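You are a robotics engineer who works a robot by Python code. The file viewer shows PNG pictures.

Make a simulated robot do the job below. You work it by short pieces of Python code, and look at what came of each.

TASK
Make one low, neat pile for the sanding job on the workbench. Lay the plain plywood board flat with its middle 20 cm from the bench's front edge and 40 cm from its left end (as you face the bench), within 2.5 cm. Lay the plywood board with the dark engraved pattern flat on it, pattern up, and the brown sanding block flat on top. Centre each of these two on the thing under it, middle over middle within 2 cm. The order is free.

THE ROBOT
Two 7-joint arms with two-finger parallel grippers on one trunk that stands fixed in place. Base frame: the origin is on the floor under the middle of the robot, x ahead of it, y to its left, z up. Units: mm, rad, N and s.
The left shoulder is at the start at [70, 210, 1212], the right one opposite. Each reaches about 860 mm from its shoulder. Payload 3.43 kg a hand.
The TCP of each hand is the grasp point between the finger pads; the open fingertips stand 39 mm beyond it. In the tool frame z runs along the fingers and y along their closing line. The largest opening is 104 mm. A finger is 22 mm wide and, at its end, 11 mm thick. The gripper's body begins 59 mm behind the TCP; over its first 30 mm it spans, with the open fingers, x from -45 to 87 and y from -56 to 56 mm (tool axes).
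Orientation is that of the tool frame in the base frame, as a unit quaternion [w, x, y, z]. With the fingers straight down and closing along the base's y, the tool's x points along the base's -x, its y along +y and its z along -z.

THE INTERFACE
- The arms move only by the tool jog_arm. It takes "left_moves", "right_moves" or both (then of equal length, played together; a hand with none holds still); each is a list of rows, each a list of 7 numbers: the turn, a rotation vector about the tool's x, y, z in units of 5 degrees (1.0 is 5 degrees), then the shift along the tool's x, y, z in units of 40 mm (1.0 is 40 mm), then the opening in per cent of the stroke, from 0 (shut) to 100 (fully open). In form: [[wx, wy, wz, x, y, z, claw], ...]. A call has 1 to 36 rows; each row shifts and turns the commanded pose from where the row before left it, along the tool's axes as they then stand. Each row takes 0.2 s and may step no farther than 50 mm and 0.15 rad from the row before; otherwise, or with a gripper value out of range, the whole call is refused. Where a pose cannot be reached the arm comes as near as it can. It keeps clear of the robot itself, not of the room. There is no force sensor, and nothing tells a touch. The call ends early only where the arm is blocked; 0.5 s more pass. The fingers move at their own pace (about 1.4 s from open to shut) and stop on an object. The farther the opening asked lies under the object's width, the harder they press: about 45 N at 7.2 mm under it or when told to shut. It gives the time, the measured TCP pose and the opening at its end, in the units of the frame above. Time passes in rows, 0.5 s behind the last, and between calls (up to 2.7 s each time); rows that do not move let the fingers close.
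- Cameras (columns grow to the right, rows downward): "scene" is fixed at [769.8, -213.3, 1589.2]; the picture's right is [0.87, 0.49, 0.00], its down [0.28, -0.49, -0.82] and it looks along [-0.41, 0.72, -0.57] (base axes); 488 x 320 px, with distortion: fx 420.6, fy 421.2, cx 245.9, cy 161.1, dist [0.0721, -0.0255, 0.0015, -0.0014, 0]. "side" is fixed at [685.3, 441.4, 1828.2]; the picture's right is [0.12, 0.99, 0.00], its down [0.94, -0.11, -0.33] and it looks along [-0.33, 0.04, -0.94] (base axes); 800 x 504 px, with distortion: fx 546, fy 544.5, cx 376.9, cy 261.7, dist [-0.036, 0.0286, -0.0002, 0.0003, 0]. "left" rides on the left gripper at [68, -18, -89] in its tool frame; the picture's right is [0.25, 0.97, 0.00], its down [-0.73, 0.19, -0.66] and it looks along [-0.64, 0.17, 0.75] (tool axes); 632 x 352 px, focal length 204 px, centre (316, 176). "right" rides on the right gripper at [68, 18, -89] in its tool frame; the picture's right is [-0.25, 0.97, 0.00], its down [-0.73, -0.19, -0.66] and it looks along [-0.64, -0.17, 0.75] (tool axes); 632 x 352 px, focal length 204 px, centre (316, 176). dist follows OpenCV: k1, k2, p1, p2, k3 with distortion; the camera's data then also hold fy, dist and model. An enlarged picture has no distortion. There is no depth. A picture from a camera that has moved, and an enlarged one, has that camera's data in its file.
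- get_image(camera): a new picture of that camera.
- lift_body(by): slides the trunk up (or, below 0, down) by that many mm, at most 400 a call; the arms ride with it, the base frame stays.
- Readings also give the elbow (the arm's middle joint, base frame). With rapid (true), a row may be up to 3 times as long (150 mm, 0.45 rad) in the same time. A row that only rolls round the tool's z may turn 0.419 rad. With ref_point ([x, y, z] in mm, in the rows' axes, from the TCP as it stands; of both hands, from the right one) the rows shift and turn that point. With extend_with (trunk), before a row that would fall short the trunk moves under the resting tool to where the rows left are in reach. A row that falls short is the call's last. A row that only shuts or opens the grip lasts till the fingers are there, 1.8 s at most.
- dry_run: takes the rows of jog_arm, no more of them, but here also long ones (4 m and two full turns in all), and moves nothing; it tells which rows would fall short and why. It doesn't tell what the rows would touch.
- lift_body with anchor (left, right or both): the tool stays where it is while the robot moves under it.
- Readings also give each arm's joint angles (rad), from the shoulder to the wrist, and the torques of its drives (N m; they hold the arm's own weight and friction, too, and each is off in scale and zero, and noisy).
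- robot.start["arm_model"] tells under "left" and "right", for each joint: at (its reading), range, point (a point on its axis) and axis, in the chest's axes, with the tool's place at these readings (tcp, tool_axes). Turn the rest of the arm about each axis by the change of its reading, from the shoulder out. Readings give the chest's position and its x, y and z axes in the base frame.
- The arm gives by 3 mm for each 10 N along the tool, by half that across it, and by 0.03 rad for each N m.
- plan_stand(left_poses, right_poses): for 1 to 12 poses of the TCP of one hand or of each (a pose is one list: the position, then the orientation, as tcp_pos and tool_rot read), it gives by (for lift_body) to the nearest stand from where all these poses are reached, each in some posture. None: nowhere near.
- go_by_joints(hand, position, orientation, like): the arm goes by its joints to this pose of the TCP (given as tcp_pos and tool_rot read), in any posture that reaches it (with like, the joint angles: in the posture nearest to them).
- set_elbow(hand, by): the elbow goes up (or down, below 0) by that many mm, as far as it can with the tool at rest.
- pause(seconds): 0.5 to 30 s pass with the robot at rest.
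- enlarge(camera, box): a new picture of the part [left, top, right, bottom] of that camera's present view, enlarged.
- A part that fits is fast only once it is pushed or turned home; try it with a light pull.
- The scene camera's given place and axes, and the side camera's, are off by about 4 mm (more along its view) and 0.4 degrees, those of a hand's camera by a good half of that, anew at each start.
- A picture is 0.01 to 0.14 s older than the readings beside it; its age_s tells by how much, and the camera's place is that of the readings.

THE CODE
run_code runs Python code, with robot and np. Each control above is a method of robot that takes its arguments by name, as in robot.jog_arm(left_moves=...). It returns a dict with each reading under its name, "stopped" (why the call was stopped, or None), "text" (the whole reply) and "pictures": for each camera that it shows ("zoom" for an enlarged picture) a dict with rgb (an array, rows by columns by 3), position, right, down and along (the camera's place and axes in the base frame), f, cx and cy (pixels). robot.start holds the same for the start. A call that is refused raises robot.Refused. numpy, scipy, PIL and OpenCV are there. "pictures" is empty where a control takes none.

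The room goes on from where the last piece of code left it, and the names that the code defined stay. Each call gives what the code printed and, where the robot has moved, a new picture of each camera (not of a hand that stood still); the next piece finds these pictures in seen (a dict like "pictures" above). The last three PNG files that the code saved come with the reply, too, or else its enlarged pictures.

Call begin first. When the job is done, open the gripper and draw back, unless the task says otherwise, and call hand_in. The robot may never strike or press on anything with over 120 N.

Request:
begin()

```text
The code runs in /workdir/runs/start0.
t: 0.0
left_tcp_pos: [311.1, 410.1, 1118.1]
left_tool_rot: [-0.001, 0.0, 1.0, -0.001]
left_gripper_width: 104.0
left_joint angles: [0.073, 2.32, -0.014, 2.293, -1.068, 0.583, 2.412]
left_joint torques: [3.72, 12.81, 5.4, -6.0, 0.02, 0.11, 0.05]
left_elbow: [82.7, 471.4, 1451.5]
right_tcp_pos: [445.9, 2.9, 1215.7]
right_tool_rot: [0.0, 0.0, 1.0, 0.0]
right_gripper_width: 104.0
right_joint angles: [2.374, 0.082, -1.77, 1.564, -1.461, 0.798, 3.018]
right_joint torques: [14.69, 4.36, 3.83, -5.47, 0.11, 0.19, 0.14]
right_elbow: [322.2, -207.3, 1468.2]
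trunk travel left (down, up): [-707.0, 233.0]
chest position: [5.0, 1.8, 1212.0]
chest axes: [[1.0, 0.0, -0.0028], [0.0, 1.0, -0.0018], [0.0028, 0.0018, 1.0]]
at 0 s; pictures: scene, right, left, side
```

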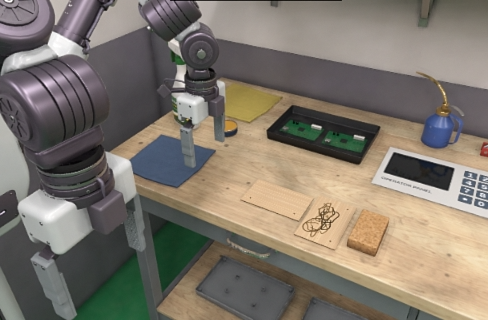

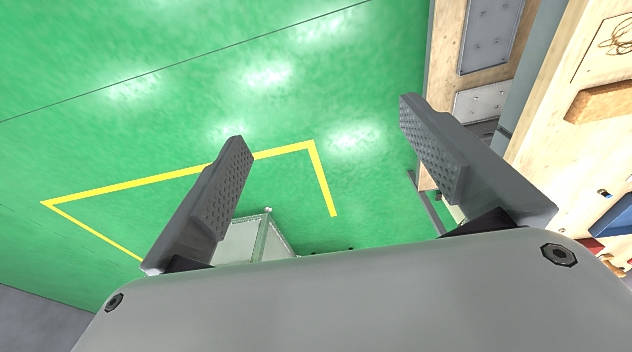

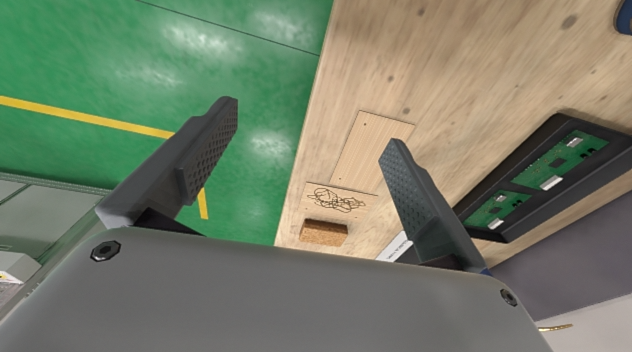

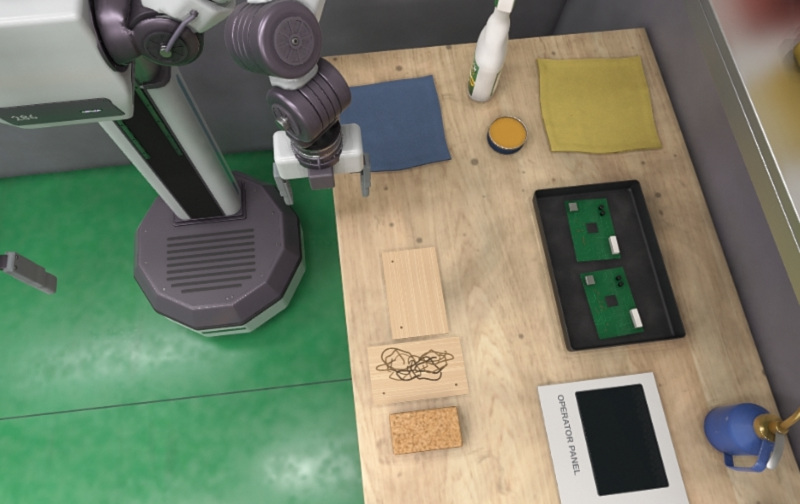

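```python
import json
print({k:(v if k!='pictures' else None) for k,v in robot.start.items()})
for k,p in robot.start['pictures'].items():
    print(k,{a:b for a,b in p.items() if a!='rgb'})
r1=robot.enlarge(camera='side',box=[340,230,500,470])
r2=robot.enlarge(camera='scene',box=[225,165,405,275])
r3=robot.enlarge(camera='left',box=[270,90,450,260])
for r in (r1,r2,r3):
    print(r['text']); print({a:b for a,b in r['pictures']['zoom'].items() if a!='rgb'}, r['pictures']['zoom']['rgb'].shape)
```

```text
{'stopped': None, 'text': 't: 0.0\nleft_tcp_pos: [311.1, 410.1, 1118.1]\nleft_tool_rot: [-0.001, 0.0, 1.0, -0.001]\nleft_gripper_width: 104.0\nleft_joint angles: [0.073, 2.32, -0.014, 2.293, -1.068, 0.583, 2.412]\nleft_joint torques: [3.72, 12.81, 5.4, -6.0, 0.02, 0.11, 0.05]\nleft_elbow: [82.7, 471.4, 1451.5]\nright_tcp_pos: [445.9, 2.9, 1215.7]\nright_tool_rot: [0.0, 0.0, 1.0, 0.0]\nright_gripper_width: 104.0\nright_joint angles: [2.374, 0.082, -1.77, 1.564, -1.461, 0.798, 3.018]\nright_joint torques: [14.69, 4.36, 3.83, -5.47, 0.11, 0.19, 0.14]\nright_elbow: [322.2, -207.3, 1468.2]\ntrunk travel left (down, up): [-707.0, 233.0]\nchest position: [5.0, 1.8, 1212.0]\nchest axes: [[1.0, 0.0, -0.0028], [0.0, 1.0, -0.0018], [0.0028, 0.0018, 1.0]]', 't': 0.0, 'left_tcp_pos': [311.1, 410.1, 1118.1], 'left_tool_rot': [-0.001, 0.0, 1.0, -0.001], 'left_gripper_width': 104.0, 'left_joint angles': [0.073, 2.32, -0.014, 2.293, -1.068, 0.583, 2.412], 'left_joint torques': [3.72, 12.81, 5.4, -6.0, 0.02, 0.11, 0.05], 'left_elbow': [82.7, 471.4, 1451.5], 'right_tcp_pos': [445.9, 2.9, 1215.7], 'right_tool_rot': [0.0, 0.0, 1.0, 0.0], 'right_gripper_width': 104.0, 'right_joint angles': [2.374, 0.082, -1.77, 1.564, -1.461, 0.798, 3.018], 'right_joint torques': [14.69, 4.36, 3.83, -5.47, 0.11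, 0.19, 0.14], 'right_elbow': [322.2, -207.3, 1468.2], 'trunk travel left (down, up)': [-707.0, 233.0], 'chest position': [5.0, 1.8, 1212.0], 'chest axes': [[1.0, 0.0, -0.0028], [0.0, 1.0, -0.0018], [0.0028, 0.0018, 1.0]], 'pictures': None, 'arm_model': {'left': {'at': [0.0733, 2.31937, -0.01344, 2.29266, -1.06849, 0.58242, 2.41274], 'range': [[-1.15192, 2.96706], [-0.40143, 2.56563], [-2.56563, 2.56563], [0.03491, 2.51327], [-1.46608, 1.46608], [-2.00713, 2.00713], [-3.00197, 3.00197]], 'point': [[66.6, 136.6, 0.7], [66.6, 207.3, 0.8], [61.1, 285.3, 73.2], [78.5, 467.4, 244.3], [272.0, 377.9, 171.9], [303.4, 405.7, 108.8], [303.6, 405.9, 53.8]], 'axis': [[0.0, -1.0, -0.0018], [0.9971, -0.0001, 0.076], [0.0517, -0.7315, -0.6799], [0.0422, 0.6818, -0.7303], [-0.6205, -0.555, -0.554], [-0.666, 0.746, -0.0014], [-0.0045, -0.0021, 1.0]], 'slides': [False, False, False, False, False, False, False], 'tcp': [304.3, 406.2, -90.7], 'tool_axes': [[-1.0, -0.0001, -0.0045], [-0.0001, 1.0, 0.0021], [0.0045, 0.0021, -1.0]]}, 'right': {'at': [2.37312, 0.08168, -1.76907, 1.56382, -1.46014, 0.79709, 3.01698], 'range': [[-1.15192, 2.96706], [-0.40143, 2.56563], [-2.56563, 2.56563], [0.03491, 2.51327], [-1.46608, 1.46608], [-2.00713, 2.00713], [-3.00197, 3.00197]], 'point': [[66.6, -141.0, 0.2], [66.6, -211.7, 0.0], [140.2, -220.5, 76.6], [317.9, -211.5, 252.8], [383.9, 3.7, 258.5], [438.0, -2.8, 205.8], [438.3, -2.6, 150.8]], 'axis': [[0.0, -1.0, -0.0018], [0.7209, 0.0013, -0.6931], [0.6908, -0.0828, 0.7183], [-0.6956, 0.1951, 0.6914], [0.6894, -0.0897, 0.7188], [0.1243, 0.9922, 0.0047], [0.0056, 0.004, -1.0]], 'slides': [False, False, False, False, False, False, False], 'tcp': [439.1, -2.0, 6.4], 'tool_axes': [[-1.0, 0.0, -0.0056], [-0.0001, 1.0, 0.004], [0.0056, 0.004, -1.0]]}}}
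scene {'position': array([ 769.8, -213.3, 1589.2]), 'right': array([0.8696, 0.4937, 0.    ]), 'down': array([ 0.2805, -0.4942, -0.8229]), 'along': array([-0.4062,  0.7156, -0.5682]), 'f': 420.6, 'cx': 245.9, 'cy': 161.1, 'fy': 421.2, 'dist': array([ 0.0721, -0.0255,  0.0015, -0.0014,  0.    ]), 'model': 'radial', 'age_s': 0.121}
right {'position': array([ 379. ,   21.7, 1306. ]), 'right': array([ 2.540e-01,  9.672e-01, -6.000e-04]), 'down': array([ 0.7293, -0.1911,  0.657 ]), 'along': array([ 0.6353, -0.1673, -0.7539]), 'f': 204.2, 'cx': 316.0, 'cy': 176.0, 'age_s': 0.109}
left {'position': array([ 243. ,  394.2, 1208.2]), 'right': array([-0.2525,  0.9676, -0.0011]), 'down': array([0.7302, 0.1912, 0.656 ]), 'along': array([ 0.6349,  0.1649, -0.7548]), 'f': 204.2, 'cx': 316.0, 'cy': 176.0, 'age_s': 0.105}
side {'position': array([ 685.3,  441.4, 1828.2]), 'right': array([0.1154, 0.9933, 0.    ]), 'down': array([ 0.9368, -0.1088, -0.3326]), 'along': array([-0.3304,  0.0384, -0.9431]), 'f': 546.0, 'cx': 376.9, 'cy': 261.7, 'fy': 544.5, 'dist': array([-0.036 ,  0.0286, -0.0002,  0.0003,  0.    ]), 'model': 'radial', 'age_s': 0.101}
2.09 times; it has an f, cx and cy of its own
{'position': array([ 685.3,  441.4, 1828.2]), 'right': array([0.1154, 0.9933, 0.    ]), 'down': array([ 0.9368, -0.1088, -0.3326]), 'along': array([-0.3304,  0.0384, -0.9431]), 'f': 1140.3, 'cx': 309.4, 'cy': 66.5, 'age_s': 0.101} (506, 800, 3)
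2.73 times; it has an f, cx and cy of its own
{'position': array([ 769.8, -213.3, 1589.2]), 'right': array([0.8696, 0.4937, 0.    ]), 'down': array([ 0.2805, -0.4942, -0.8229]), 'along': array([-0.4062,  0.7156, -0.5682]), 'f': 1148.5, 'cx': 56.9, 'cy': 1.0, 'age_s': 0.121} (321, 488, 3)
2.07 times; it has an f, cx and cy of its own
{'position': array([ 243. ,  394.2, 1208.2]), 'right': array([-0.2525,  0.9676, -0.0011]), 'down': array([0.7302, 0.1912, 0.656 ]), 'along': array([ 0.6349,  0.1649, -0.7548]), 'f': 422.7, 'cx': 224.9, 'cy': 178.1, 'age_s': 0.105} (352, 632, 3)
at 0 s; pictures: 002_zoom.png, 003_zoom.png, 004_zoom.png
```

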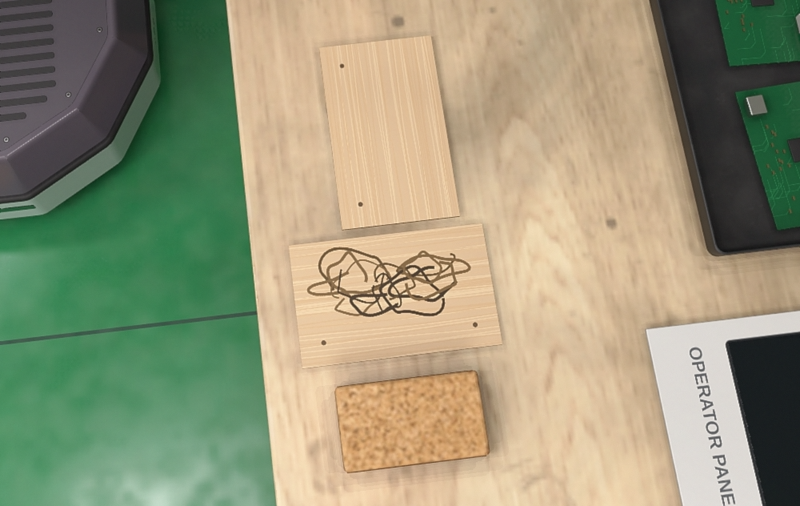

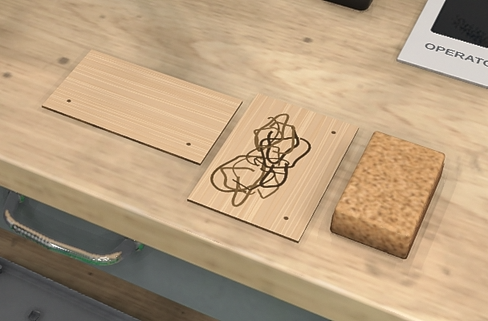

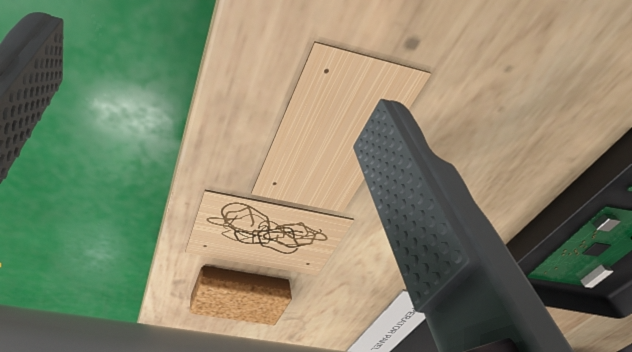

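```python
import cv2
from PIL import Image, ImageDraw
def ray(p,uv):
    u,v=uv
    f=p['f']; fy=p.get('fy',f)
    if 'dist' in p and p['dist'] is not None:
        K=np.array([[f,0,p['cx']],[0,fy,p['cy']],[0,0,1]])
        x,y=cv2.undistortPoints(np.array([[[u,v]]],float),K,np.array(p['dist'],float))[0,0]
    else:
        x,y=(u-p['cx'])/f,(v-p['cy'])/fy
    d=x*np.array(p['right'])+y*np.array(p['down'])+np.array(p['along'])
    return np.array(p['position'],float),d/np.linalg.norm(d)
def tri(*obs):
    A=np.zeros((3,3));b=np.zeros(3);R=[]
    for p,uv in obs:
        o,d=ray(p,uv);M=np.eye(3)-np.outer(d,d);A+=M;b+=M@o;R.append((o,M))
    X=np.linalg.solve(A,b)
    return X.round(1),[round(float(np.linalg.norm(M@(X-o))),1) for o,M in R]
def onz(p,uv,z):
    o,d=ray(p,uv);return o+d*(z-o[2])/d[2]
def proj(p,X):
    d=np.array(X,float)-p['position']
    c=np.array([d@p['right'],d@p['down'],d@p['along']])
    if 'dist' in p:
        K=np.array([[p['f'],0,p['cx']],[0,p.get('fy',p['f']),p['cy']],[0,0,1]])
        return cv2.projectPoints(c[None],np.zeros(3),np.zeros(3),K,np.array(p['dist'],float))[0][0,0]
    return np.array([p['cx']+p['f']*c[0]/c[2],p['cy']+p['f']*c[1]/c[2]])
np.set_printoptions(suppress=True,precision=2,linewidth=150)
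S=r1['pictures']['zoom'];C=r2['pictures']['zoom'];L=r3['pictures']['zoom']
pts={'A1':[(319.5,46.5),(42,106),(315,42)],'A2':[(430.5,36),(90.5,49),(431,72)],'A3':[(459,216),(242,101),None],'A4':[(342.5,229),(202,162),(252,194)],
'Ah1':[(342,66),(68.5,101),(326,71)],'Ah2':[(360.5,204),(188.5,144),(274.5,183.5)],
'B1':[(289,244.5),(188,200),(205,190)],'B2':[(482,224),(252,94),(353,218)],'B3':[(501.5,345),(359,128),None],'B4':[(303,367.5),(299,240),(186,251)],
'Bh1':[(323.5,342.5),(286,218),(205.5,246)],'Bh2':[(475,325),(333,132),(308,264)]}
for k,v in pts.items():
    print(k,tri(*[(p,uv) for p,uv in zip((S,C,L),v) if uv]), tri((S,v[0]),(C,v[1])))
```

```text
A1 (array([350.3, 490.3, 908. ]), [4.3, 4.2, 0.2]) (array([350. , 490.5, 907.7]), [4.2, 4.2])
A2 (array([350.4, 586.4, 909.2]), [2.6, 3.1, 0.8]) (array([351. , 586.1, 910.5]), [2.8, 2.8])
A3 (array([509.6, 585.7, 909.5]), [3.4, 3.4]) (array([509.6, 585.7, 909.5]), [3.4, 3.4])
A4 (array([509.5, 490.8, 908.5]), [4.0, 4.7, 1.0]) (array([510.3, 490. , 910.9]), [4.3, 4.3])
Ah1 (array([369.5, 507.2, 909. ]), [3.4, 3.4, 0.1]) (array([369.6, 507.2, 909.1]), [3.4, 3.4])
Ah2 (array([490.3, 507.4, 908.4]), [3.6, 3.8, 0.5]) (array([490.6, 507.3, 909.3]), [3.7, 3.7])
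B1 (array([517. , 445.6, 906.3]), [4.3, 4.5, 0.4]) (array([517.3, 445.6, 906.9]), [4.4, 4.4])
B2 (array([515.6, 602.4, 907. ]), [1.4, 0.9, 1.2]) (array([515.2, 603.4, 906.5]), [1.0, 1.0])
B3 (array([615.1, 602.7, 908.8]), [3.6, 3.6]) (array([615.1, 602.7, 908.8]), [3.6, 3.6])
B4 (array([613.9, 446.2, 906.4]), [3.6, 4.6, 1.4]) (array([614.5, 445.6, 909.2]), [3.9, 3.9])
Bh1 (array([596.9, 464.2, 907.9]), [3.6, 3.8, 0.4]) (array([597.2, 463.8, 909.1]), [3.7, 3.7])
Bh2 (array([596.9, 584.5, 909. ]), [3.1, 3.4, 0.7]) (array([597.2, 584.2, 910.3]), [3.2, 3.2])
at 0 s; pictures: none, as the robot has not moved
```

```python
P0=robot.start['pictures']
for z in (900,905):
    print(z)
    for uv in [(336,56),(500,41),(644,28),(334,195),(349,360),(364,503)]:
        print(uv,onz(P0['side'],uv,z))
    for uv in [(226,0),(257,313),(276,505)]:
        print('S',uv,onz(S,uv,z))
    for uv in [(216,0),(138,321)]:
        print('L',uv,onz(L,uv,z))
r4=robot.enlarge(camera='side',box=[300,10,680,250])
r5=robot.enlarge(camera='scene',box=[100,60,300,220])
```

```text
900
(336, 56) [-103.98  446.96  900.  ]
(500, 41) [-103.57  795.5   900.  ]
(644, 28) [-103.94 1110.7   900.  ]
(334, 195) [217.96 414.27 900.  ]
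(349, 360) [530.84 411.7  900.  ]
(364, 503) [757.28 412.66 900.  ]
S (226, 0) [289.91 413.36 900.  ]
S (257, 313) [563.5  413.27 900.  ]
S (276, 505) [708.24 413.2  900.  ]
L (216, 0) [342.39 413.32 900.  ]
L (138, 321) [783.08 411.91 900.  ]
905
(336, 56) [-99.73 446.93 905.  ]
(500, 41) [-99.32 793.6  905.  ]
(644, 28) [ -99.69 1107.09  905.  ]
(334, 195) [220.48 414.42 905.  ]
(349, 360) [531.67 411.86 905.  ]
(364, 503) [756.9  412.81 905.  ]
S (226, 0) [292.04 413.51 905.  ]
S (257, 313) [564.15 413.42 905.  ]
S (276, 505) [708.11 413.36 905.  ]
L (216, 0) [340.78 413.01 905.  ]
L (138, 321) [774.32 411.62 905.  ]
at 0 s; pictures: 005_zoom.png, 006_zoom.png
```

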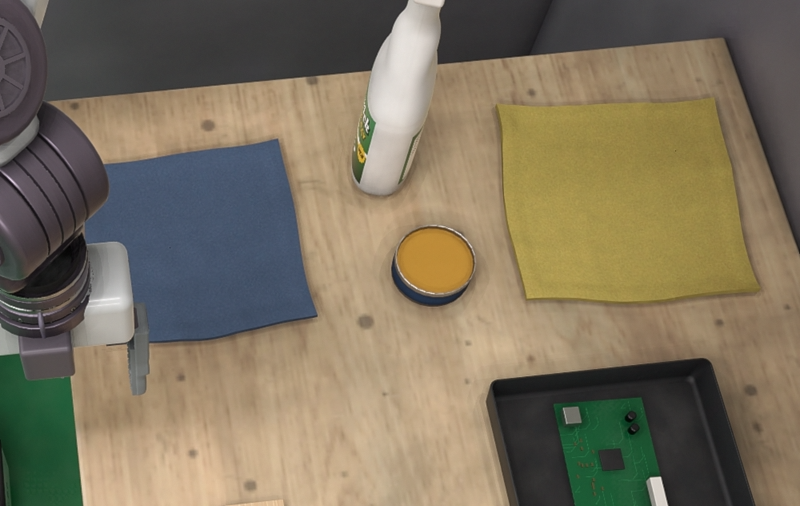

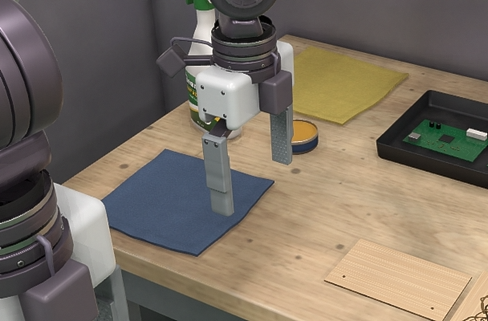

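```python
from scipy.spatial.transform import Rotation as Ro
def q2R(q): return Ro.from_quat([q[1],q[2],q[3],q[0]])
def R2q(R):
    q=R.as_quat(); return [q[3],q[0],q[1],q[2]]
DOWN=q2R([0,0,1,0])
def yawR(deg): return Ro.from_euler('z',deg,degrees=True)*DOWN
st=dict(robot.start)
claw={'left':100,'right':100}
def upd(r):
    for k,v in r.items():
        if k!='pictures': st[k]=v
    return r
def pose(h='left'): return np.array(st[h+'_tcp_pos'],float),q2R(st[h+'_tool_rot'])
def mkrows(p0,R0,p1,R1,c,step=25,astep=0.1):
    p1=np.array(p1,float)
    rv=(R0.inv()*R1).as_rotvec()
    n=int(max(1,np.ceil(np.linalg.norm(p1-p0)/step),np.ceil(np.linalg.norm(rv)/astep)))
    rows=[];R=R0
    for i in range(n):
        d=R.inv().apply((p1-p0)/n)
        rows.append([*(np.degrees(rv/n)/5),*(d/40),c])
        R=R*Ro.from_rotvec(rv/n)
    return [[float(x) for x in r] for r in rows]
def show(r,h='left'):
    p,R=pose(h)
    e=np.degrees((R*DOWN.inv()).as_rotvec())
    print('t',r['t'],'stop',r['stopped'],'pos',p,'rot',e,'w',r[h+'_gripper_width'],'\n  q',r[h+'_joint angles'],'tq',r[h+'_joint torques'],'elb',r[h+'_elbow'])
def move(p1,R1=None,c=None,h='left',step=25,astep=0.1,dry=False):
    p0,R0=pose(h)
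    if R1 is None:R1=R0
    if c is None:c=claw[h]
    rows=mkrows(p0,R0,p1,R1,c,step,astep)
    if dry:
        r=robot.dry_run(**{h+'_moves':rows});print(r['text']);return r
    claw[h]=c
    for i in range(0,len(rows),36):
        r=upd(robot.jog_arm(**{h+'_moves':rows[i:i+36]}))
        if r['stopped']:print(r['text']);break
    show(r,h);return r
def save(p,name):
    Image.fromarray(p['rgb']).save(name)
move([400,538,1060],DOWN,dry=True)
r=move([400,538,1060],DOWN)
print(r['text'])
```

```text
every row is in reach
t 2.1 stop None pos [ 397.7  538.  1059.5] rot [-0.11  0.11  0.  ] w 104.0 
  q [-0.335, 2.251, -0.079, 1.702, -0.993, 0.569, 1.969] tq [7.77, 15.16, 4.99, -6.01, 0.01, -0.05, 0.01] elb [172.7, 485.4, 1411.5]
t: 2.1
left_tcp_pos: [397.7, 538.0, 1059.5]
left_tool_rot: [-0.001, 0.0, 1.0, -0.001]
left_gripper_width: 104.0
left_joint angles: [-0.335, 2.251, -0.079, 1.702, -0.993, 0.569, 1.969]
left_joint torques: [7.77, 15.16, 4.99, -6.01, 0.01, -0.05, 0.01]
left_elbow: [172.7, 485.4, 1411.5]
right_tcp_pos: [445.8, 2.6, 1215.8]
right_tool_rot: [0.0, 0.0, 1.0, 0.0]
right_gripper_width: 104.0
right_joint angles: [2.374, 0.084, -1.768, 1.566, -1.461, 0.798, 3.018]
right_joint torques: [15.12, 3.87, 3.83, -6.16, 0.07, 0.19, 0.08]
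right_elbow: [322.2, -207.3, 1468.2]
left joints allow a turn about the tool's z of: [5.236, -1.047]
trunk travel left (down, up): [-707.0, 233.0]
chest position: [5.3, 2.0, 1212.0]
chest axes: [[1.0, 0.0, -0.003], [0.0, 1.0, -0.002], [0.003, 0.002, 1.0]]
at 2 s; pictures: scene, left, side
```

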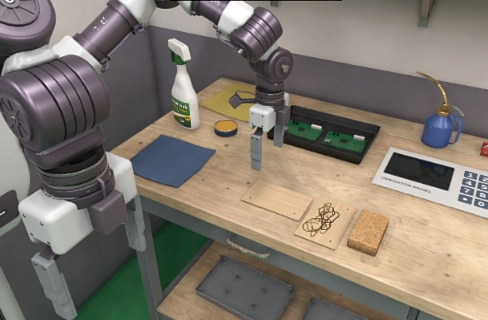

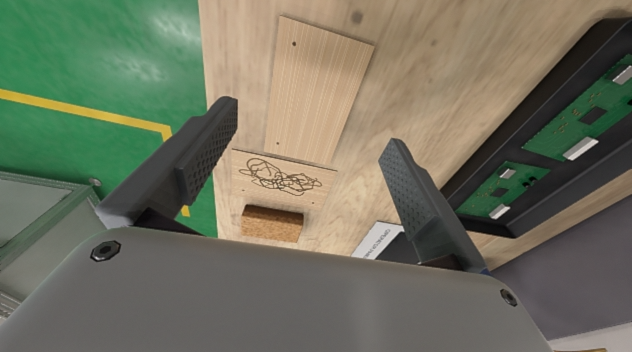

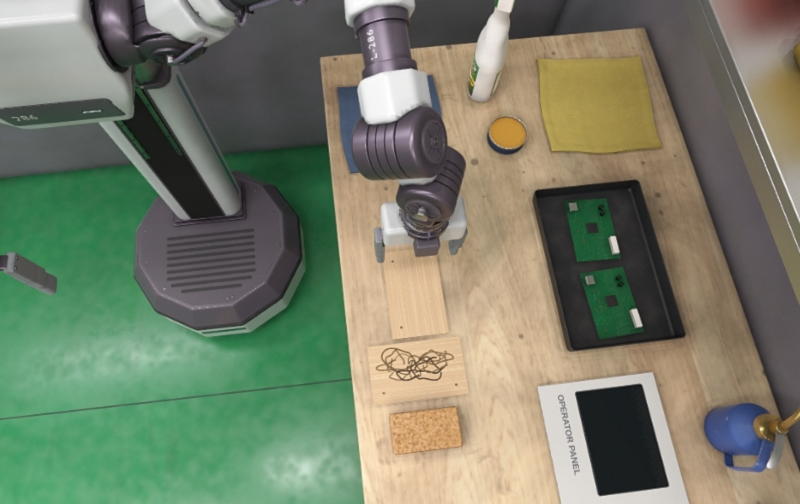

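```python
def zoom(cam,box):
    return robot.enlarge(camera=cam,box=box)['pictures']['zoom']
V1=zoom('left',[230,5,420,175])
V1b=zoom('left',[215,135,355,250])
Sc=zoom('side',[290,30,410,130])
for p in (V1,V1b,Sc):print({a:b for a,b in p.items() if a!='rgb'})
```

```text
{'position': array([ 330.3,  520.8, 1149.4]), 'right': array([-0.25,  0.97, -0.  ]), 'down': array([0.73, 0.19, 0.66]), 'along': array([ 0.64,  0.16, -0.75]), 'f': 422.7, 'cx': 297.4, 'cy': 354.1, 'age_s': 0.115}
{'position': array([ 330.3,  520.8, 1149.4]), 'right': array([-0.25,  0.97, -0.  ]), 'down': array([0.73, 0.19, 0.66]), 'along': array([ 0.64,  0.16, -0.75]), 'f': 624.9, 'cx': 410.9, 'cy': 125.5, 'age_s': 0.115}
{'position': array([ 685.3,  441.4, 1828.2]), 'right': array([0.12, 0.99, 0.  ]), 'down': array([ 0.94, -0.11, -0.33]), 'along': array([-0.33,  0.04, -0.94]), 'f': 2721.0, 'cx': 534.9, 'cy': 1164.8, 'age_s': 0.11}
at 2 s; pictures: 010_zoom.png, 011_zoom.png, 012_zoom.png
```

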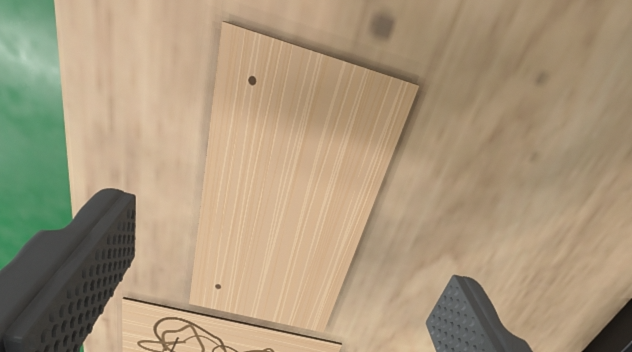

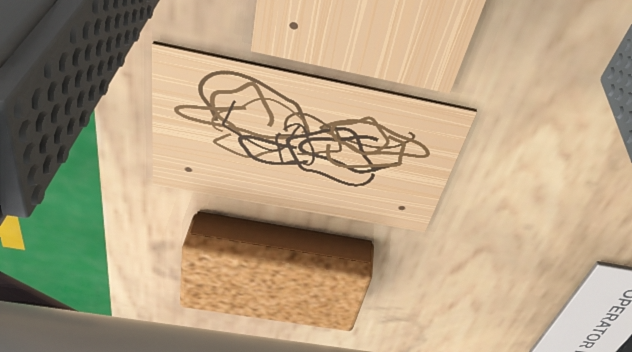

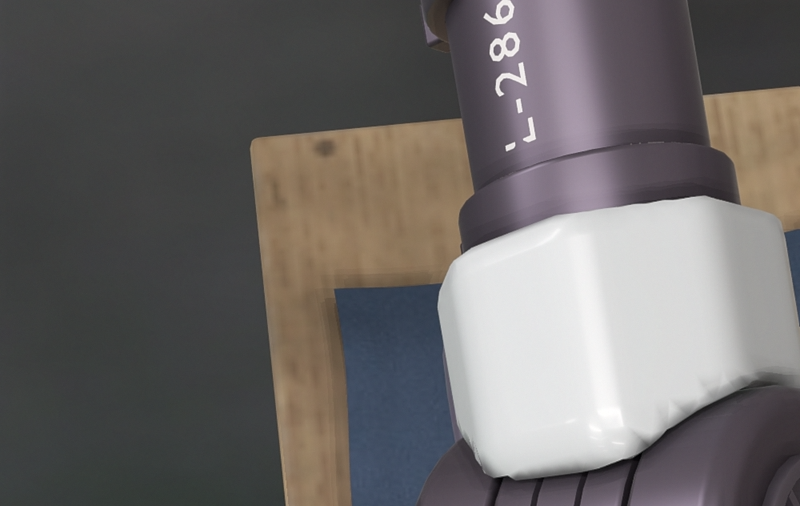

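```python
v1={'A1':(222.5,21.5),'A2':(418.5,86),'A3':(326,332),'A4':(190,303),'Ah1':(252,80.5),'Ah2':(218,286.5)}
v1b={'B1':(153,43),'B2':(476,111),'B3':(427,232),'B4':(152,182),'Bh1':(188.5,169.5),'Bh2':(402,208),'Ah2':(293.5,26),'A4':(251,52),'A3':(451,94)}
for k,uv in v1.items(): print(k,onz(V1,uv,906),onz(V1,uv,909),tri((V1,uv),(S,pts[k][0])))
for k,uv in v1b.items(): print(k,onz(V1b,uv,906),onz(V1b,uv,909),tri((V1b,uv),(S,pts[k][0])))
print('corner',onz(Sc,(250,138),905), onz(P0['scene'],(122,168),905))
r=move([380,538,1000],DOWN)
V2=r['pictures']['left'] if 'left' in r['pictures'] else robot.get_image(camera='left')['pictures']['left']
V2=zoom('left',[190,0,450,200])
```

```text
A1 [350.54 490.17 906.  ] [350.29 490.55 909.  ] (array([349.3, 490.3, 916.1]), [1.2, 1.2])
A2 [351.05 586.9  906.  ] [350.79 586.09 909.  ] (array([350.2, 584.5, 915.7]), [0.3, 0.3])
A3 [509.12 588.23 906.  ] [506.91 587.4  909.  ] (array([506.1, 586.1, 910.1]), [1.0, 1.0])
A4 [508.8  489.88 906.  ] [506.6  490.26 909.  ] (array([505.9, 489.9, 909.8]), [0.5, 0.5])
Ah1 [369.5 507.3 906. ] [369.02 507.46 909.  ] (array([368. , 507. , 914.1]), [0.8, 0.8])
Ah2 [490.62 506.84 906.  ] [488.65 507.01 909.  ] (array([487.3, 506.8, 910.9]), [0.3, 0.3])
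B1 [516.61 445.05 906.  ] [514.31 445.98 909.  ] (array([513.6, 445.5, 909.6]), [0.7, 0.7])
B2 [517.31 602.82 906.  ] [515.   601.81 909.  ] (array([514.9, 602.3, 909.2]), [0.5, 0.5])
B3 [615.28 604.46 906.  ] [611.76 603.43 909.  ] (array([611.5, 602.7, 909.2]), [0.6, 0.6])
B4 [612.81 443.62 906.  ] [609.33 444.57 909.  ] (array([610.4, 444.7, 908.1]), [0.4, 0.4])
Bh1 [597.4  463.19 906.  ] [594.11 463.9  909.  ] (array([593.6, 463.6, 909.4]), [0.4, 0.4])
Bh2 [598.06 584.53 906.  ] [594.76 583.74 909.  ] (array([594. , 583.7, 909.7]), [0.2, 0.2])
Ah2 [490.85 506.86 906.  ] [488.88 507.03 909.  ] (array([487.4, 506.8, 911.2]), [0.3, 0.3])
A4 [510.09 489.48 906.  ] [507.87 489.86 909.  ] (array([506.2, 489.7, 911.2]), [0.4, 0.4])
A3 [510.09 587.4  906.  ] [507.88 586.58 909.  ] (array([506.3, 585.5, 911.1]), [0.5, 0.5])
corner [-100.6   413.68  905.  ] [ -2.07 449.43 905.  ]
t 3.9 stop None pos [ 380.7  537.9 1001.2] rot [ 0.   -0.23  0.11] w 104.0 
  q [-0.36, 2.142, -0.108, 1.785, -0.946, 0.408, 1.995] tq [7.44, 15.82, 5.4, -4.88, -0.01, 0.05, -0.05] elb [164.8, 509.8, 1381.4]
at 4 s; pictures: scene, left, side, 015_zoom.png
```

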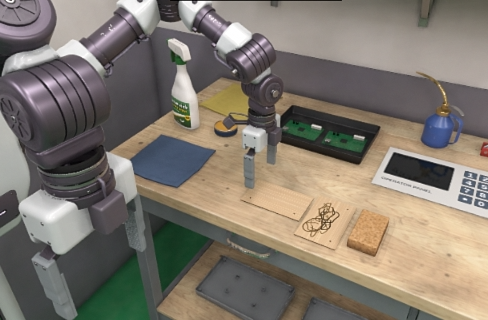

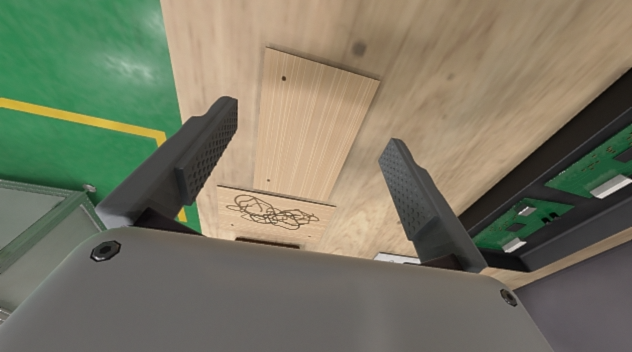

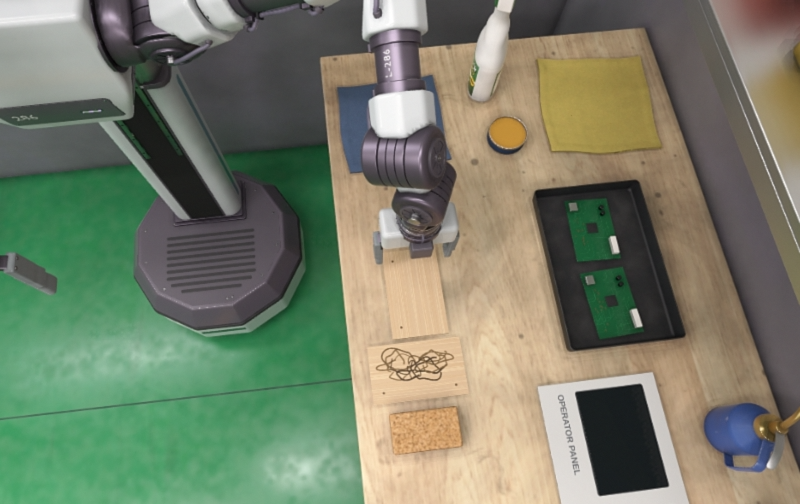

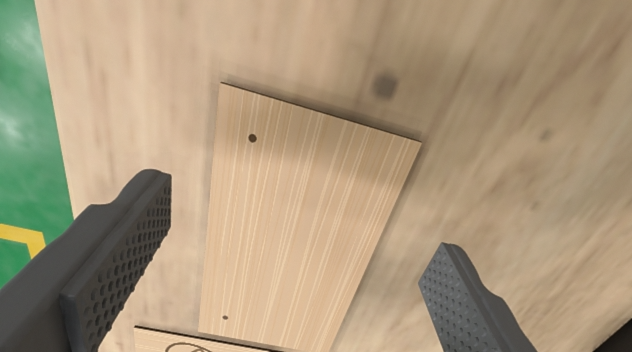

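```python
v2={'A1':(220.5,83),'A2':(421,143),'A4':(198.5,331),'Ah1':(252.5,138.5),'Ah2':(225,317.5)}
for k,uv in v2.items(): print(k,onz(V2,uv,909),onz(V2,uv,912),tri((V2,uv),(V1,v1[k]),(L,pts[k][2])),tri((V2,uv),(V1,v1[k])))
p,R=pose()
for s in (-1,1):
  for x in (-11,11):
    print(s,x,proj(V2,p+R.apply([x,s*52,39])))
Za=zoom('left',[195,80,265,130]);Zb=zoom('left',[360,125,430,175])
def annot(p,Xs,name,col=(255,0,0),lines=False):
    im=Image.fromarray(p['rgb']);d=ImageDraw.Draw(im)
    uv=[proj(p,X) for X in Xs]
    for u,v in uv:d.ellipse([u-2,v-2,u+2,v+2],outline=col)
    if lines:d.line([tuple(a) for a in uv+uv[:1]],fill=col)
    im.save(name)
tips=[p+R.apply([x,s*y,39]) for s in(-1,1) for x in(-11,0,11) for y in (52,63)]
annot(Za,tips,'a.png');annot(Zb,tips,'b.png')
```

```text
A1 [349.56 491.95 909.  ] [348.94 492.45 912.  ] (array([350.5, 490.9, 906.7]), [0.8, 0.6, 0.5]) (array([351.2, 490. , 900.4]), [0.6, 0.6])
A2 [350.22 586.95 909.  ] [349.58 585.88 912.  ] (array([350.8, 587.3, 906.5]), [0.5, 0.5, 0.1]) (array([350.5, 586.6, 908.7]), [0.5, 0.5])
A4 [505.46 491.01 909.  ] [502.27 491.52 912.  ] (array([508.2, 490.4, 907.3]), [0.7, 0.4, 0.8]) (array([509.3, 490.1, 905.4]), [0.3, 0.3])
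Ah1 [368.47 508.76 909.  ] [367.54 508.98 912.  ] (array([369.5, 507.9, 907.4]), [0.9, 0.6, 0.7]) (array([369.8, 507.8, 904.4]), [0.6, 0.6])
Ah2 [487.63 507.88 909.  ] [484.73 508.12 912.  ] (array([490.2, 507.3, 907. ]), [0.6, 0.5, 0.6]) (array([490.9, 507.2, 905.6]), [0.4, 0.4])
-1 -11 [169.78 225.14]
-1 11 [169.96 170.62]
1 -11 [412.86 278.62]
1 11 [436.53 235.68]
at 4 s; pictures: a.png, b.png
```

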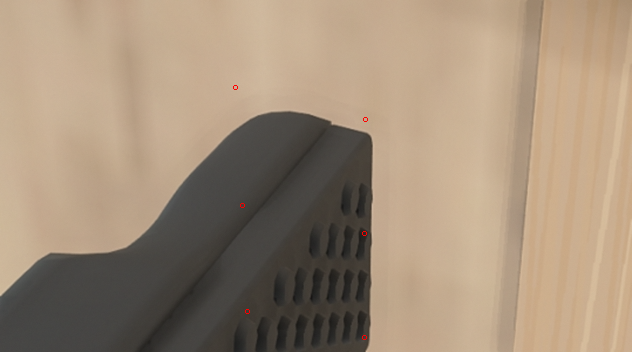

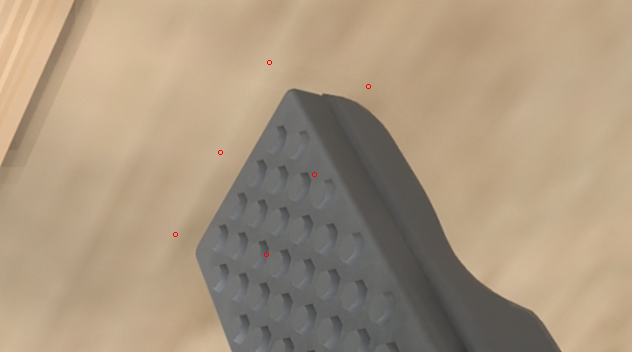

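```python
r=move([428.5,538,975],DOWN)
r=move([428.5,538,954],DOWN,step=7)
Za=zoom('left',[200,75,290,165]);Zb=zoom('left',[330,115,420,205]);Zs=zoom('scene',[235,160,325,230])
```

```text
t 5.0 stop None pos [427.6 536.9 975.7] rot [ 0.   -0.23  0.11] w 104.0 
  q [-0.627, 2.19, 0.045, 1.632, -0.86, 0.447, 2.021] tq [8.33, 13.98, 5.18, -5.4, 0.07, 0.18, -0.14] elb [216.7, 498.3, 1362.7]
t 6.2 stop None pos [428.1 540.3 952.7] rot [0.23 0.11 0.  ] w 104.0 
  q [-0.696, 2.182, 0.066, 1.616, -0.827, 0.417, 2.028] tq [9.46, 12.61, 4.62, -4.37, 0.02, -0.06, -0.04] elb [223.5, 500.0, 1350.1]
at 6 s; pictures: scene, left, side, 021_zoom.png, 022_zoom.png, 023_zoom.png
```

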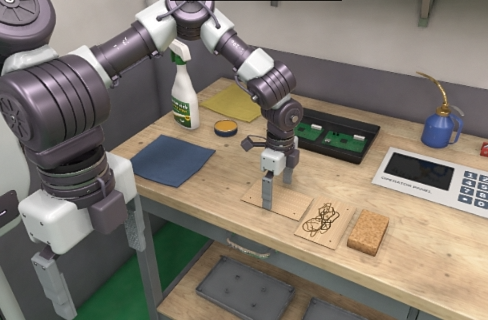

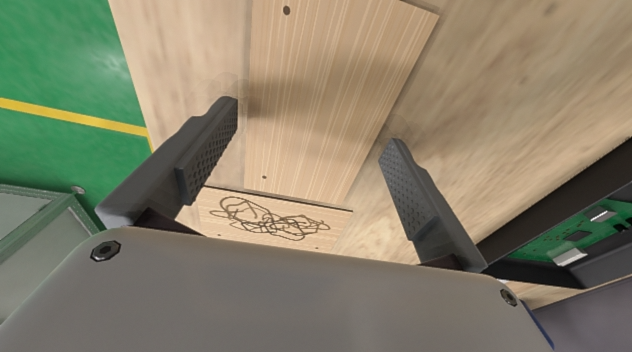

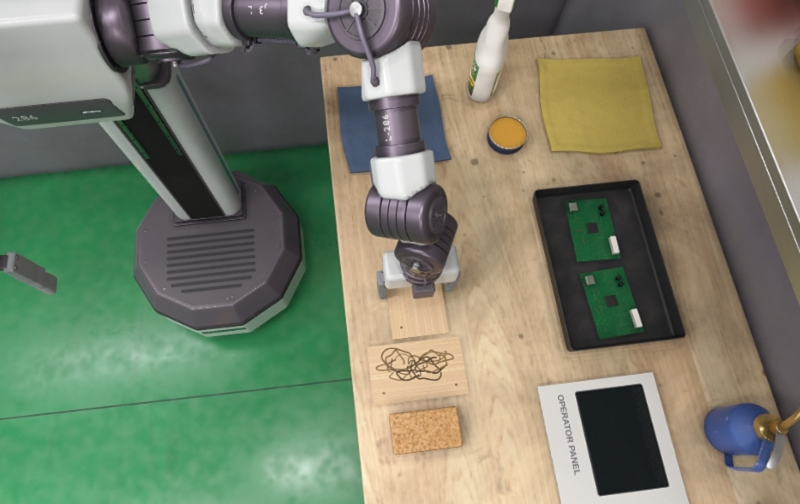

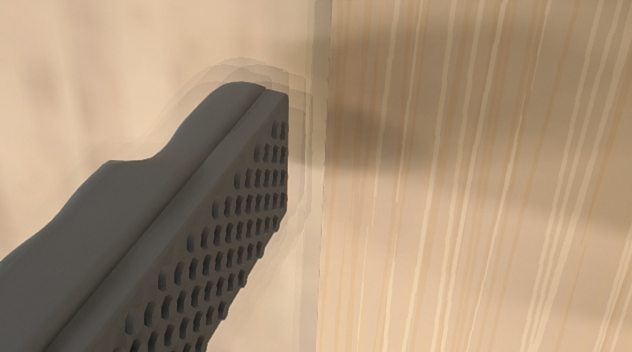

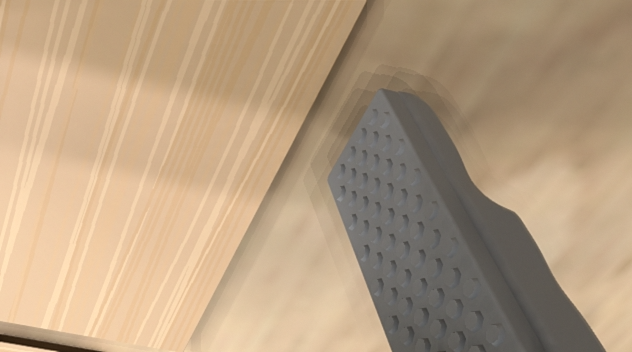

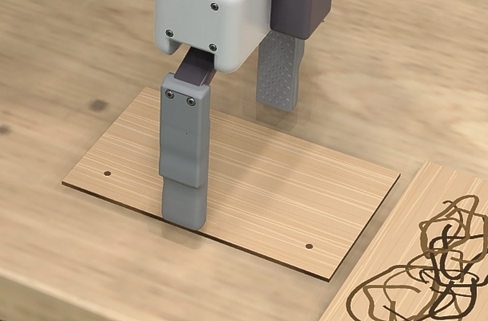

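```python
p,R=pose();zt=p[2]-39
for dz in (0,2):
  print('tips',[onz(Za,uv,zt+dz) for uv in [(288,95),(287,210)]],[onz(Zb,uv,zt+dz) for uv in [(382,89),(329,178)]])
for z in (906,909):
  print('edges',z,[onz(Za,uv,z) for uv in [(331,5),(324,170),(317,345)]],[onz(Zb,uv,z) for uv in [(364,2),(272,180),(187,345)]])
V3=zoom('left',[230,0,450,215])
```

```text
tips [array([420.43, 487.12, 913.7 ]), array([441.36, 487.13, 913.7 ])] [array([421.33, 594.07, 913.7 ]), array([442.36, 593.69, 913.7 ])]
tips [array([419.53, 487.66, 915.7 ]), array([440.13, 487.67, 915.7 ])] [array([420.41, 592.94, 915.7 ]), array([441.11, 592.56, 915.7 ])]
edges 906 [array([407.62, 491.47, 906.  ]), array([436.25, 491.45, 906.  ]), array([477.23, 491.5 , 906.  ])] [array([409.53, 586.58, 906.  ]), array([450.66, 586.5 , 906.  ]), array([504.81, 586.47, 906.  ])]
edges 909 [array([406.62, 492.14, 909.  ]), array([434.62, 492.11, 909.  ]), array([474.69, 492.16, 909.  ])] [array([408.48, 585.15, 909.  ]), array([448.71, 585.07, 909.  ]), array([501.67, 585.03, 909.  ])]
at 6 s; pictures: 025_zoom.png
```

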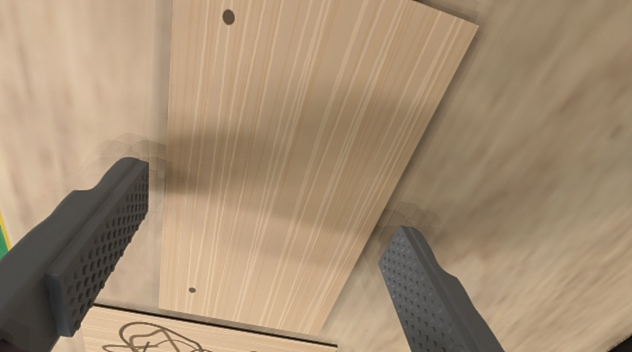

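```python
v3={'A2':(478,26),'Ah1':(229,17),'Ah2':(192,290),'A4':(159,307)}
for k,uv in v3.items(): print(k,tri((V3,uv),(V1,v1[k]),(V2,v2[k]),(L,pts[k][2])))
def rel(d,c=None,h='left',n=1):
    p,R=pose(h)
    if c is None:c=claw[h]
    claw[h]=c
    dd=R.inv().apply(np.array(d,float)/n)/40
    r=upd(robot.jog_arm(**{h+'_moves':[[0,0,0,*map(float,dd),c]]*n}));show(r,h);return r
rel([0,-0.8,-3])
for i in range(3): rel([0,0,-2])
Za=zoom('left',[200,75,290,165]);Zb=zoom('left',[330,115,420,205]);Zs=zoom('scene',[235,175,315,228])
```

```text
A2 (array([351.6, 588.3, 903.8]), [0.8, 0.8, 0.6, 0.6])
Ah1 (array([370. , 508.3, 905.9]), [0.9, 1.1, 0.6, 0.7])
Ah2 (array([490.9, 507.6, 905.5]), [1.2, 0.8, 0.1, 1.0])
A4 (array([509.2, 490.6, 905.4]), [1.5, 0.7, 0.2, 1.4])
t 6.7 stop None pos [427.8 539.4 951.7] rot [0.23 0.11 0.  ] w 104.0 
  q [-0.7, 2.178, 0.066, 1.618, -0.824, 0.412, 2.03] tq [9.15, 12.71, 4.62, -4.78, 0.06, -0.02, -0.01] elb [226.0, 499.4, 1350.8]
t 7.4 stop None pos [428.7 539.  949.5] rot [0.23 0.11 0.  ] w 104.0 
  q [-0.709, 2.178, 0.07, 1.616, -0.82, 0.408, 2.032] tq [8.94, 12.37, 5.05, -5.61, 0.08, 0.05, -0.11] elb [227.4, 501.2, 1346.3]
t 8.0 stop None pos [427.9 538.4 947.2] rot [0.23 0.11 0.  ] w 104.0 
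  q [-0.712, 2.176, 0.07, 1.616, -0.819, 0.405, 2.032] tq [8.99, 12.02, 4.76, -4.93, 0.05, -0.06, -0.03] elb [225.2, 498.9, 1347.0]
t 8.4 stop None pos [429.4 538.6 945.6] rot [0.23 0.11 0.  ] w 104.0 
  q [-0.723, 2.176, 0.073, 1.614, -0.813, 0.405, 2.033] tq [9.68, 12.4, 5.09, -5.1, 0.06, -0.01, 0.02] elb [226.9, 497.4, 1344.6]
at 8 s; pictures: scene, left, side, 030_zoom.png, 031_zoom.png, 032_zoom.png
```

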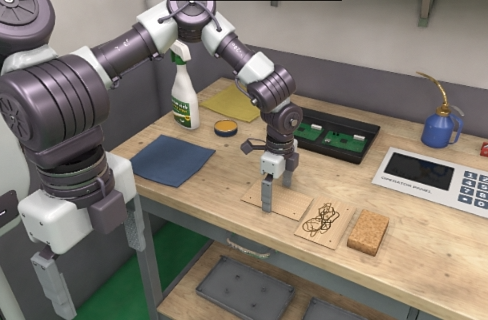

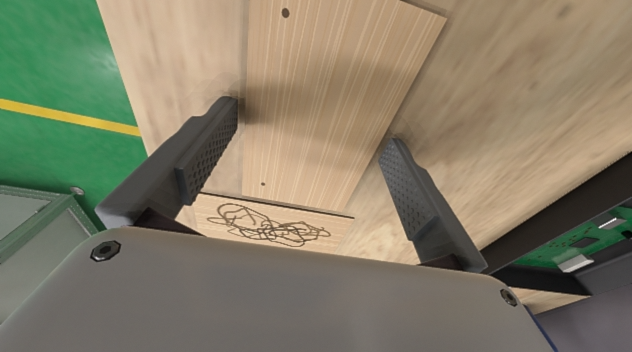

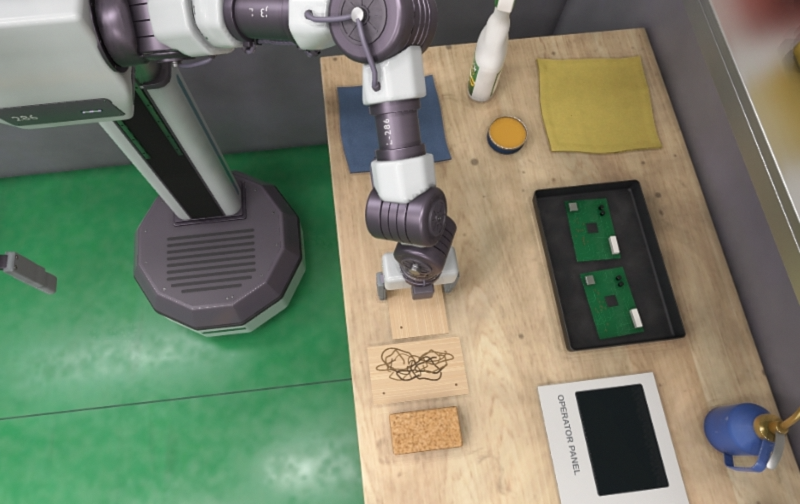

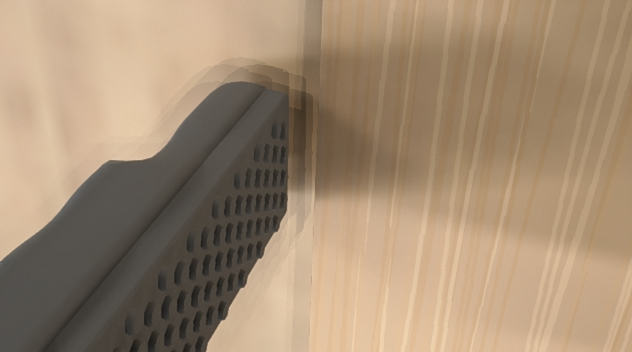

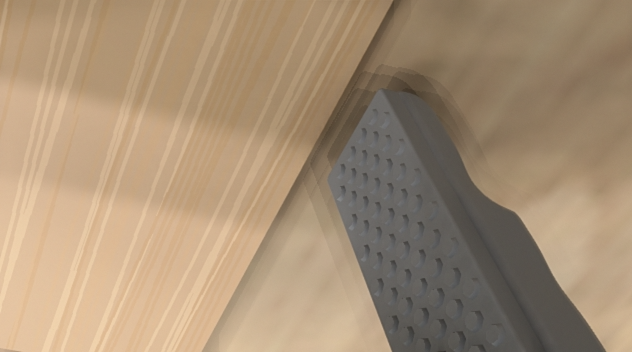

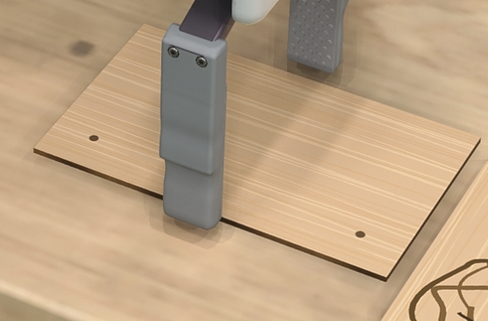

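```python
rel([0,-0.5,-2])
for i in range(2): rel([0,0,-2])
Za=zoom('left',[200,75,290,165]);Zb=zoom('left',[330,115,420,205]);Zs=zoom('scene',[235,175,315,228])
```

```text
t 9.0 stop None pos [429.1 536.8 942.8] rot [0.23 0.11 0.  ] w 104.0 
  q [-0.726, 2.173, 0.077, 1.62, -0.812, 0.396, 2.037] tq [9.24, 12.05, 4.73, -4.68, -0.02, 0.0, -0.04] elb [226.9, 502.9, 1344.6]
t 9.5 stop None pos [428.3 538.7 939.6] rot [0.23 0.11 0.  ] w 104.0 
  q [-0.731, 2.173, 0.077, 1.616, -0.808, 0.396, 2.037] tq [9.0, 12.1, 4.77, -4.95, 0.01, -0.05, -0.03] elb [229.2, 501.3, 1342.8]
t 9.8 stop None pos [428.2 538.5 938.8] rot [0.23 0.11 0.  ] w 103.6 
  q [-0.733, 2.171, 0.079, 1.618, -0.806, 0.393, 2.037] tq [8.44, 11.26, 4.66, -4.54, 0.17, 0.09, -0.06] elb [228.4, 500.6, 1342.4]
at 10 s; pictures: scene, left, side, 037_zoom.png, 038_zoom.png, 039_zoom.png
```

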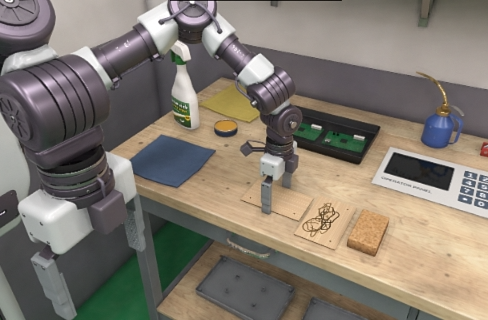

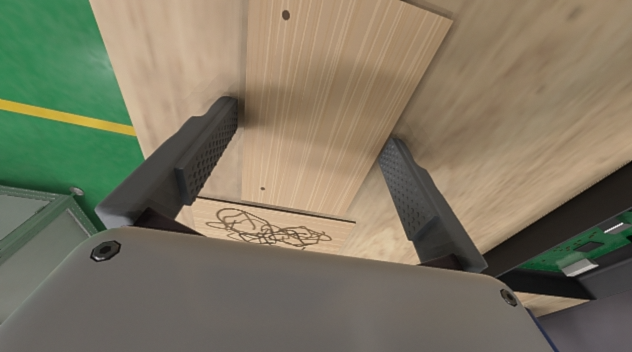

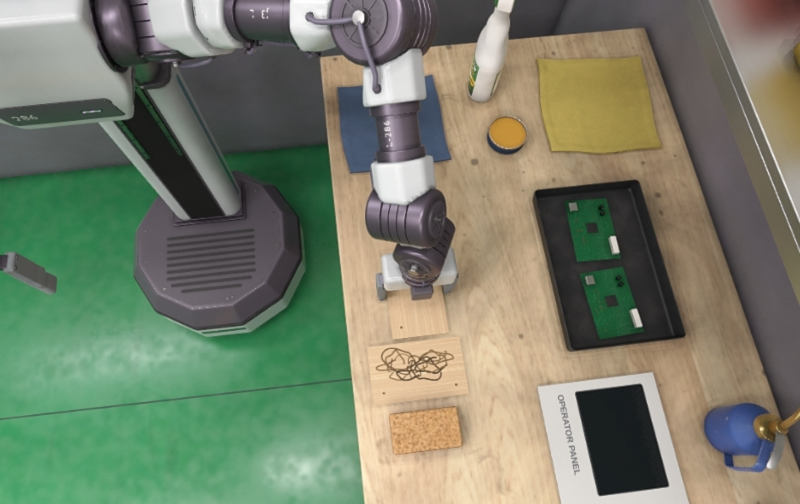

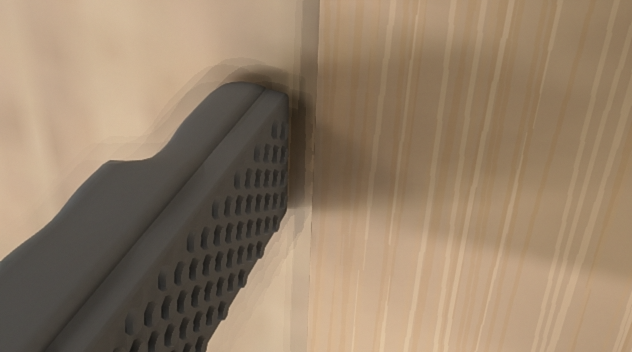

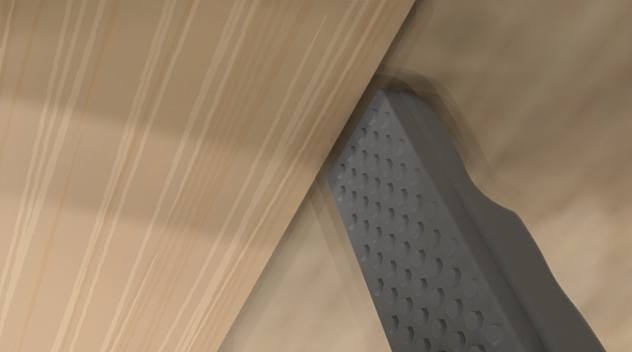

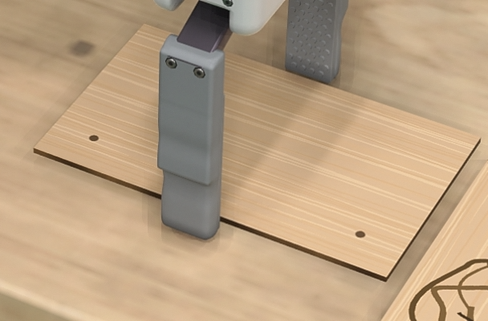

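```python
rel([0,0,-1.5])
Za=zoom('left',[200,75,290,165]);Zb=zoom('left',[330,115,420,205]);Zs=zoom('scene',[235,175,315,228])
```

```text
t 10.2 stop None pos [428.2 538.7 938.6] rot [ 0.11 -0.11 -0.23] w 103.6 
  q [-0.737, 2.169, 0.079, 1.611, -0.803, 0.4, 2.032] tq [8.06, 11.12, 4.38, -5.04, 0.25, -0.3, 0.01] elb [228.4, 500.6, 1342.4]
at 10 s; pictures: scene, side, 042_zoom.png, 043_zoom.png, 044_zoom.png
```

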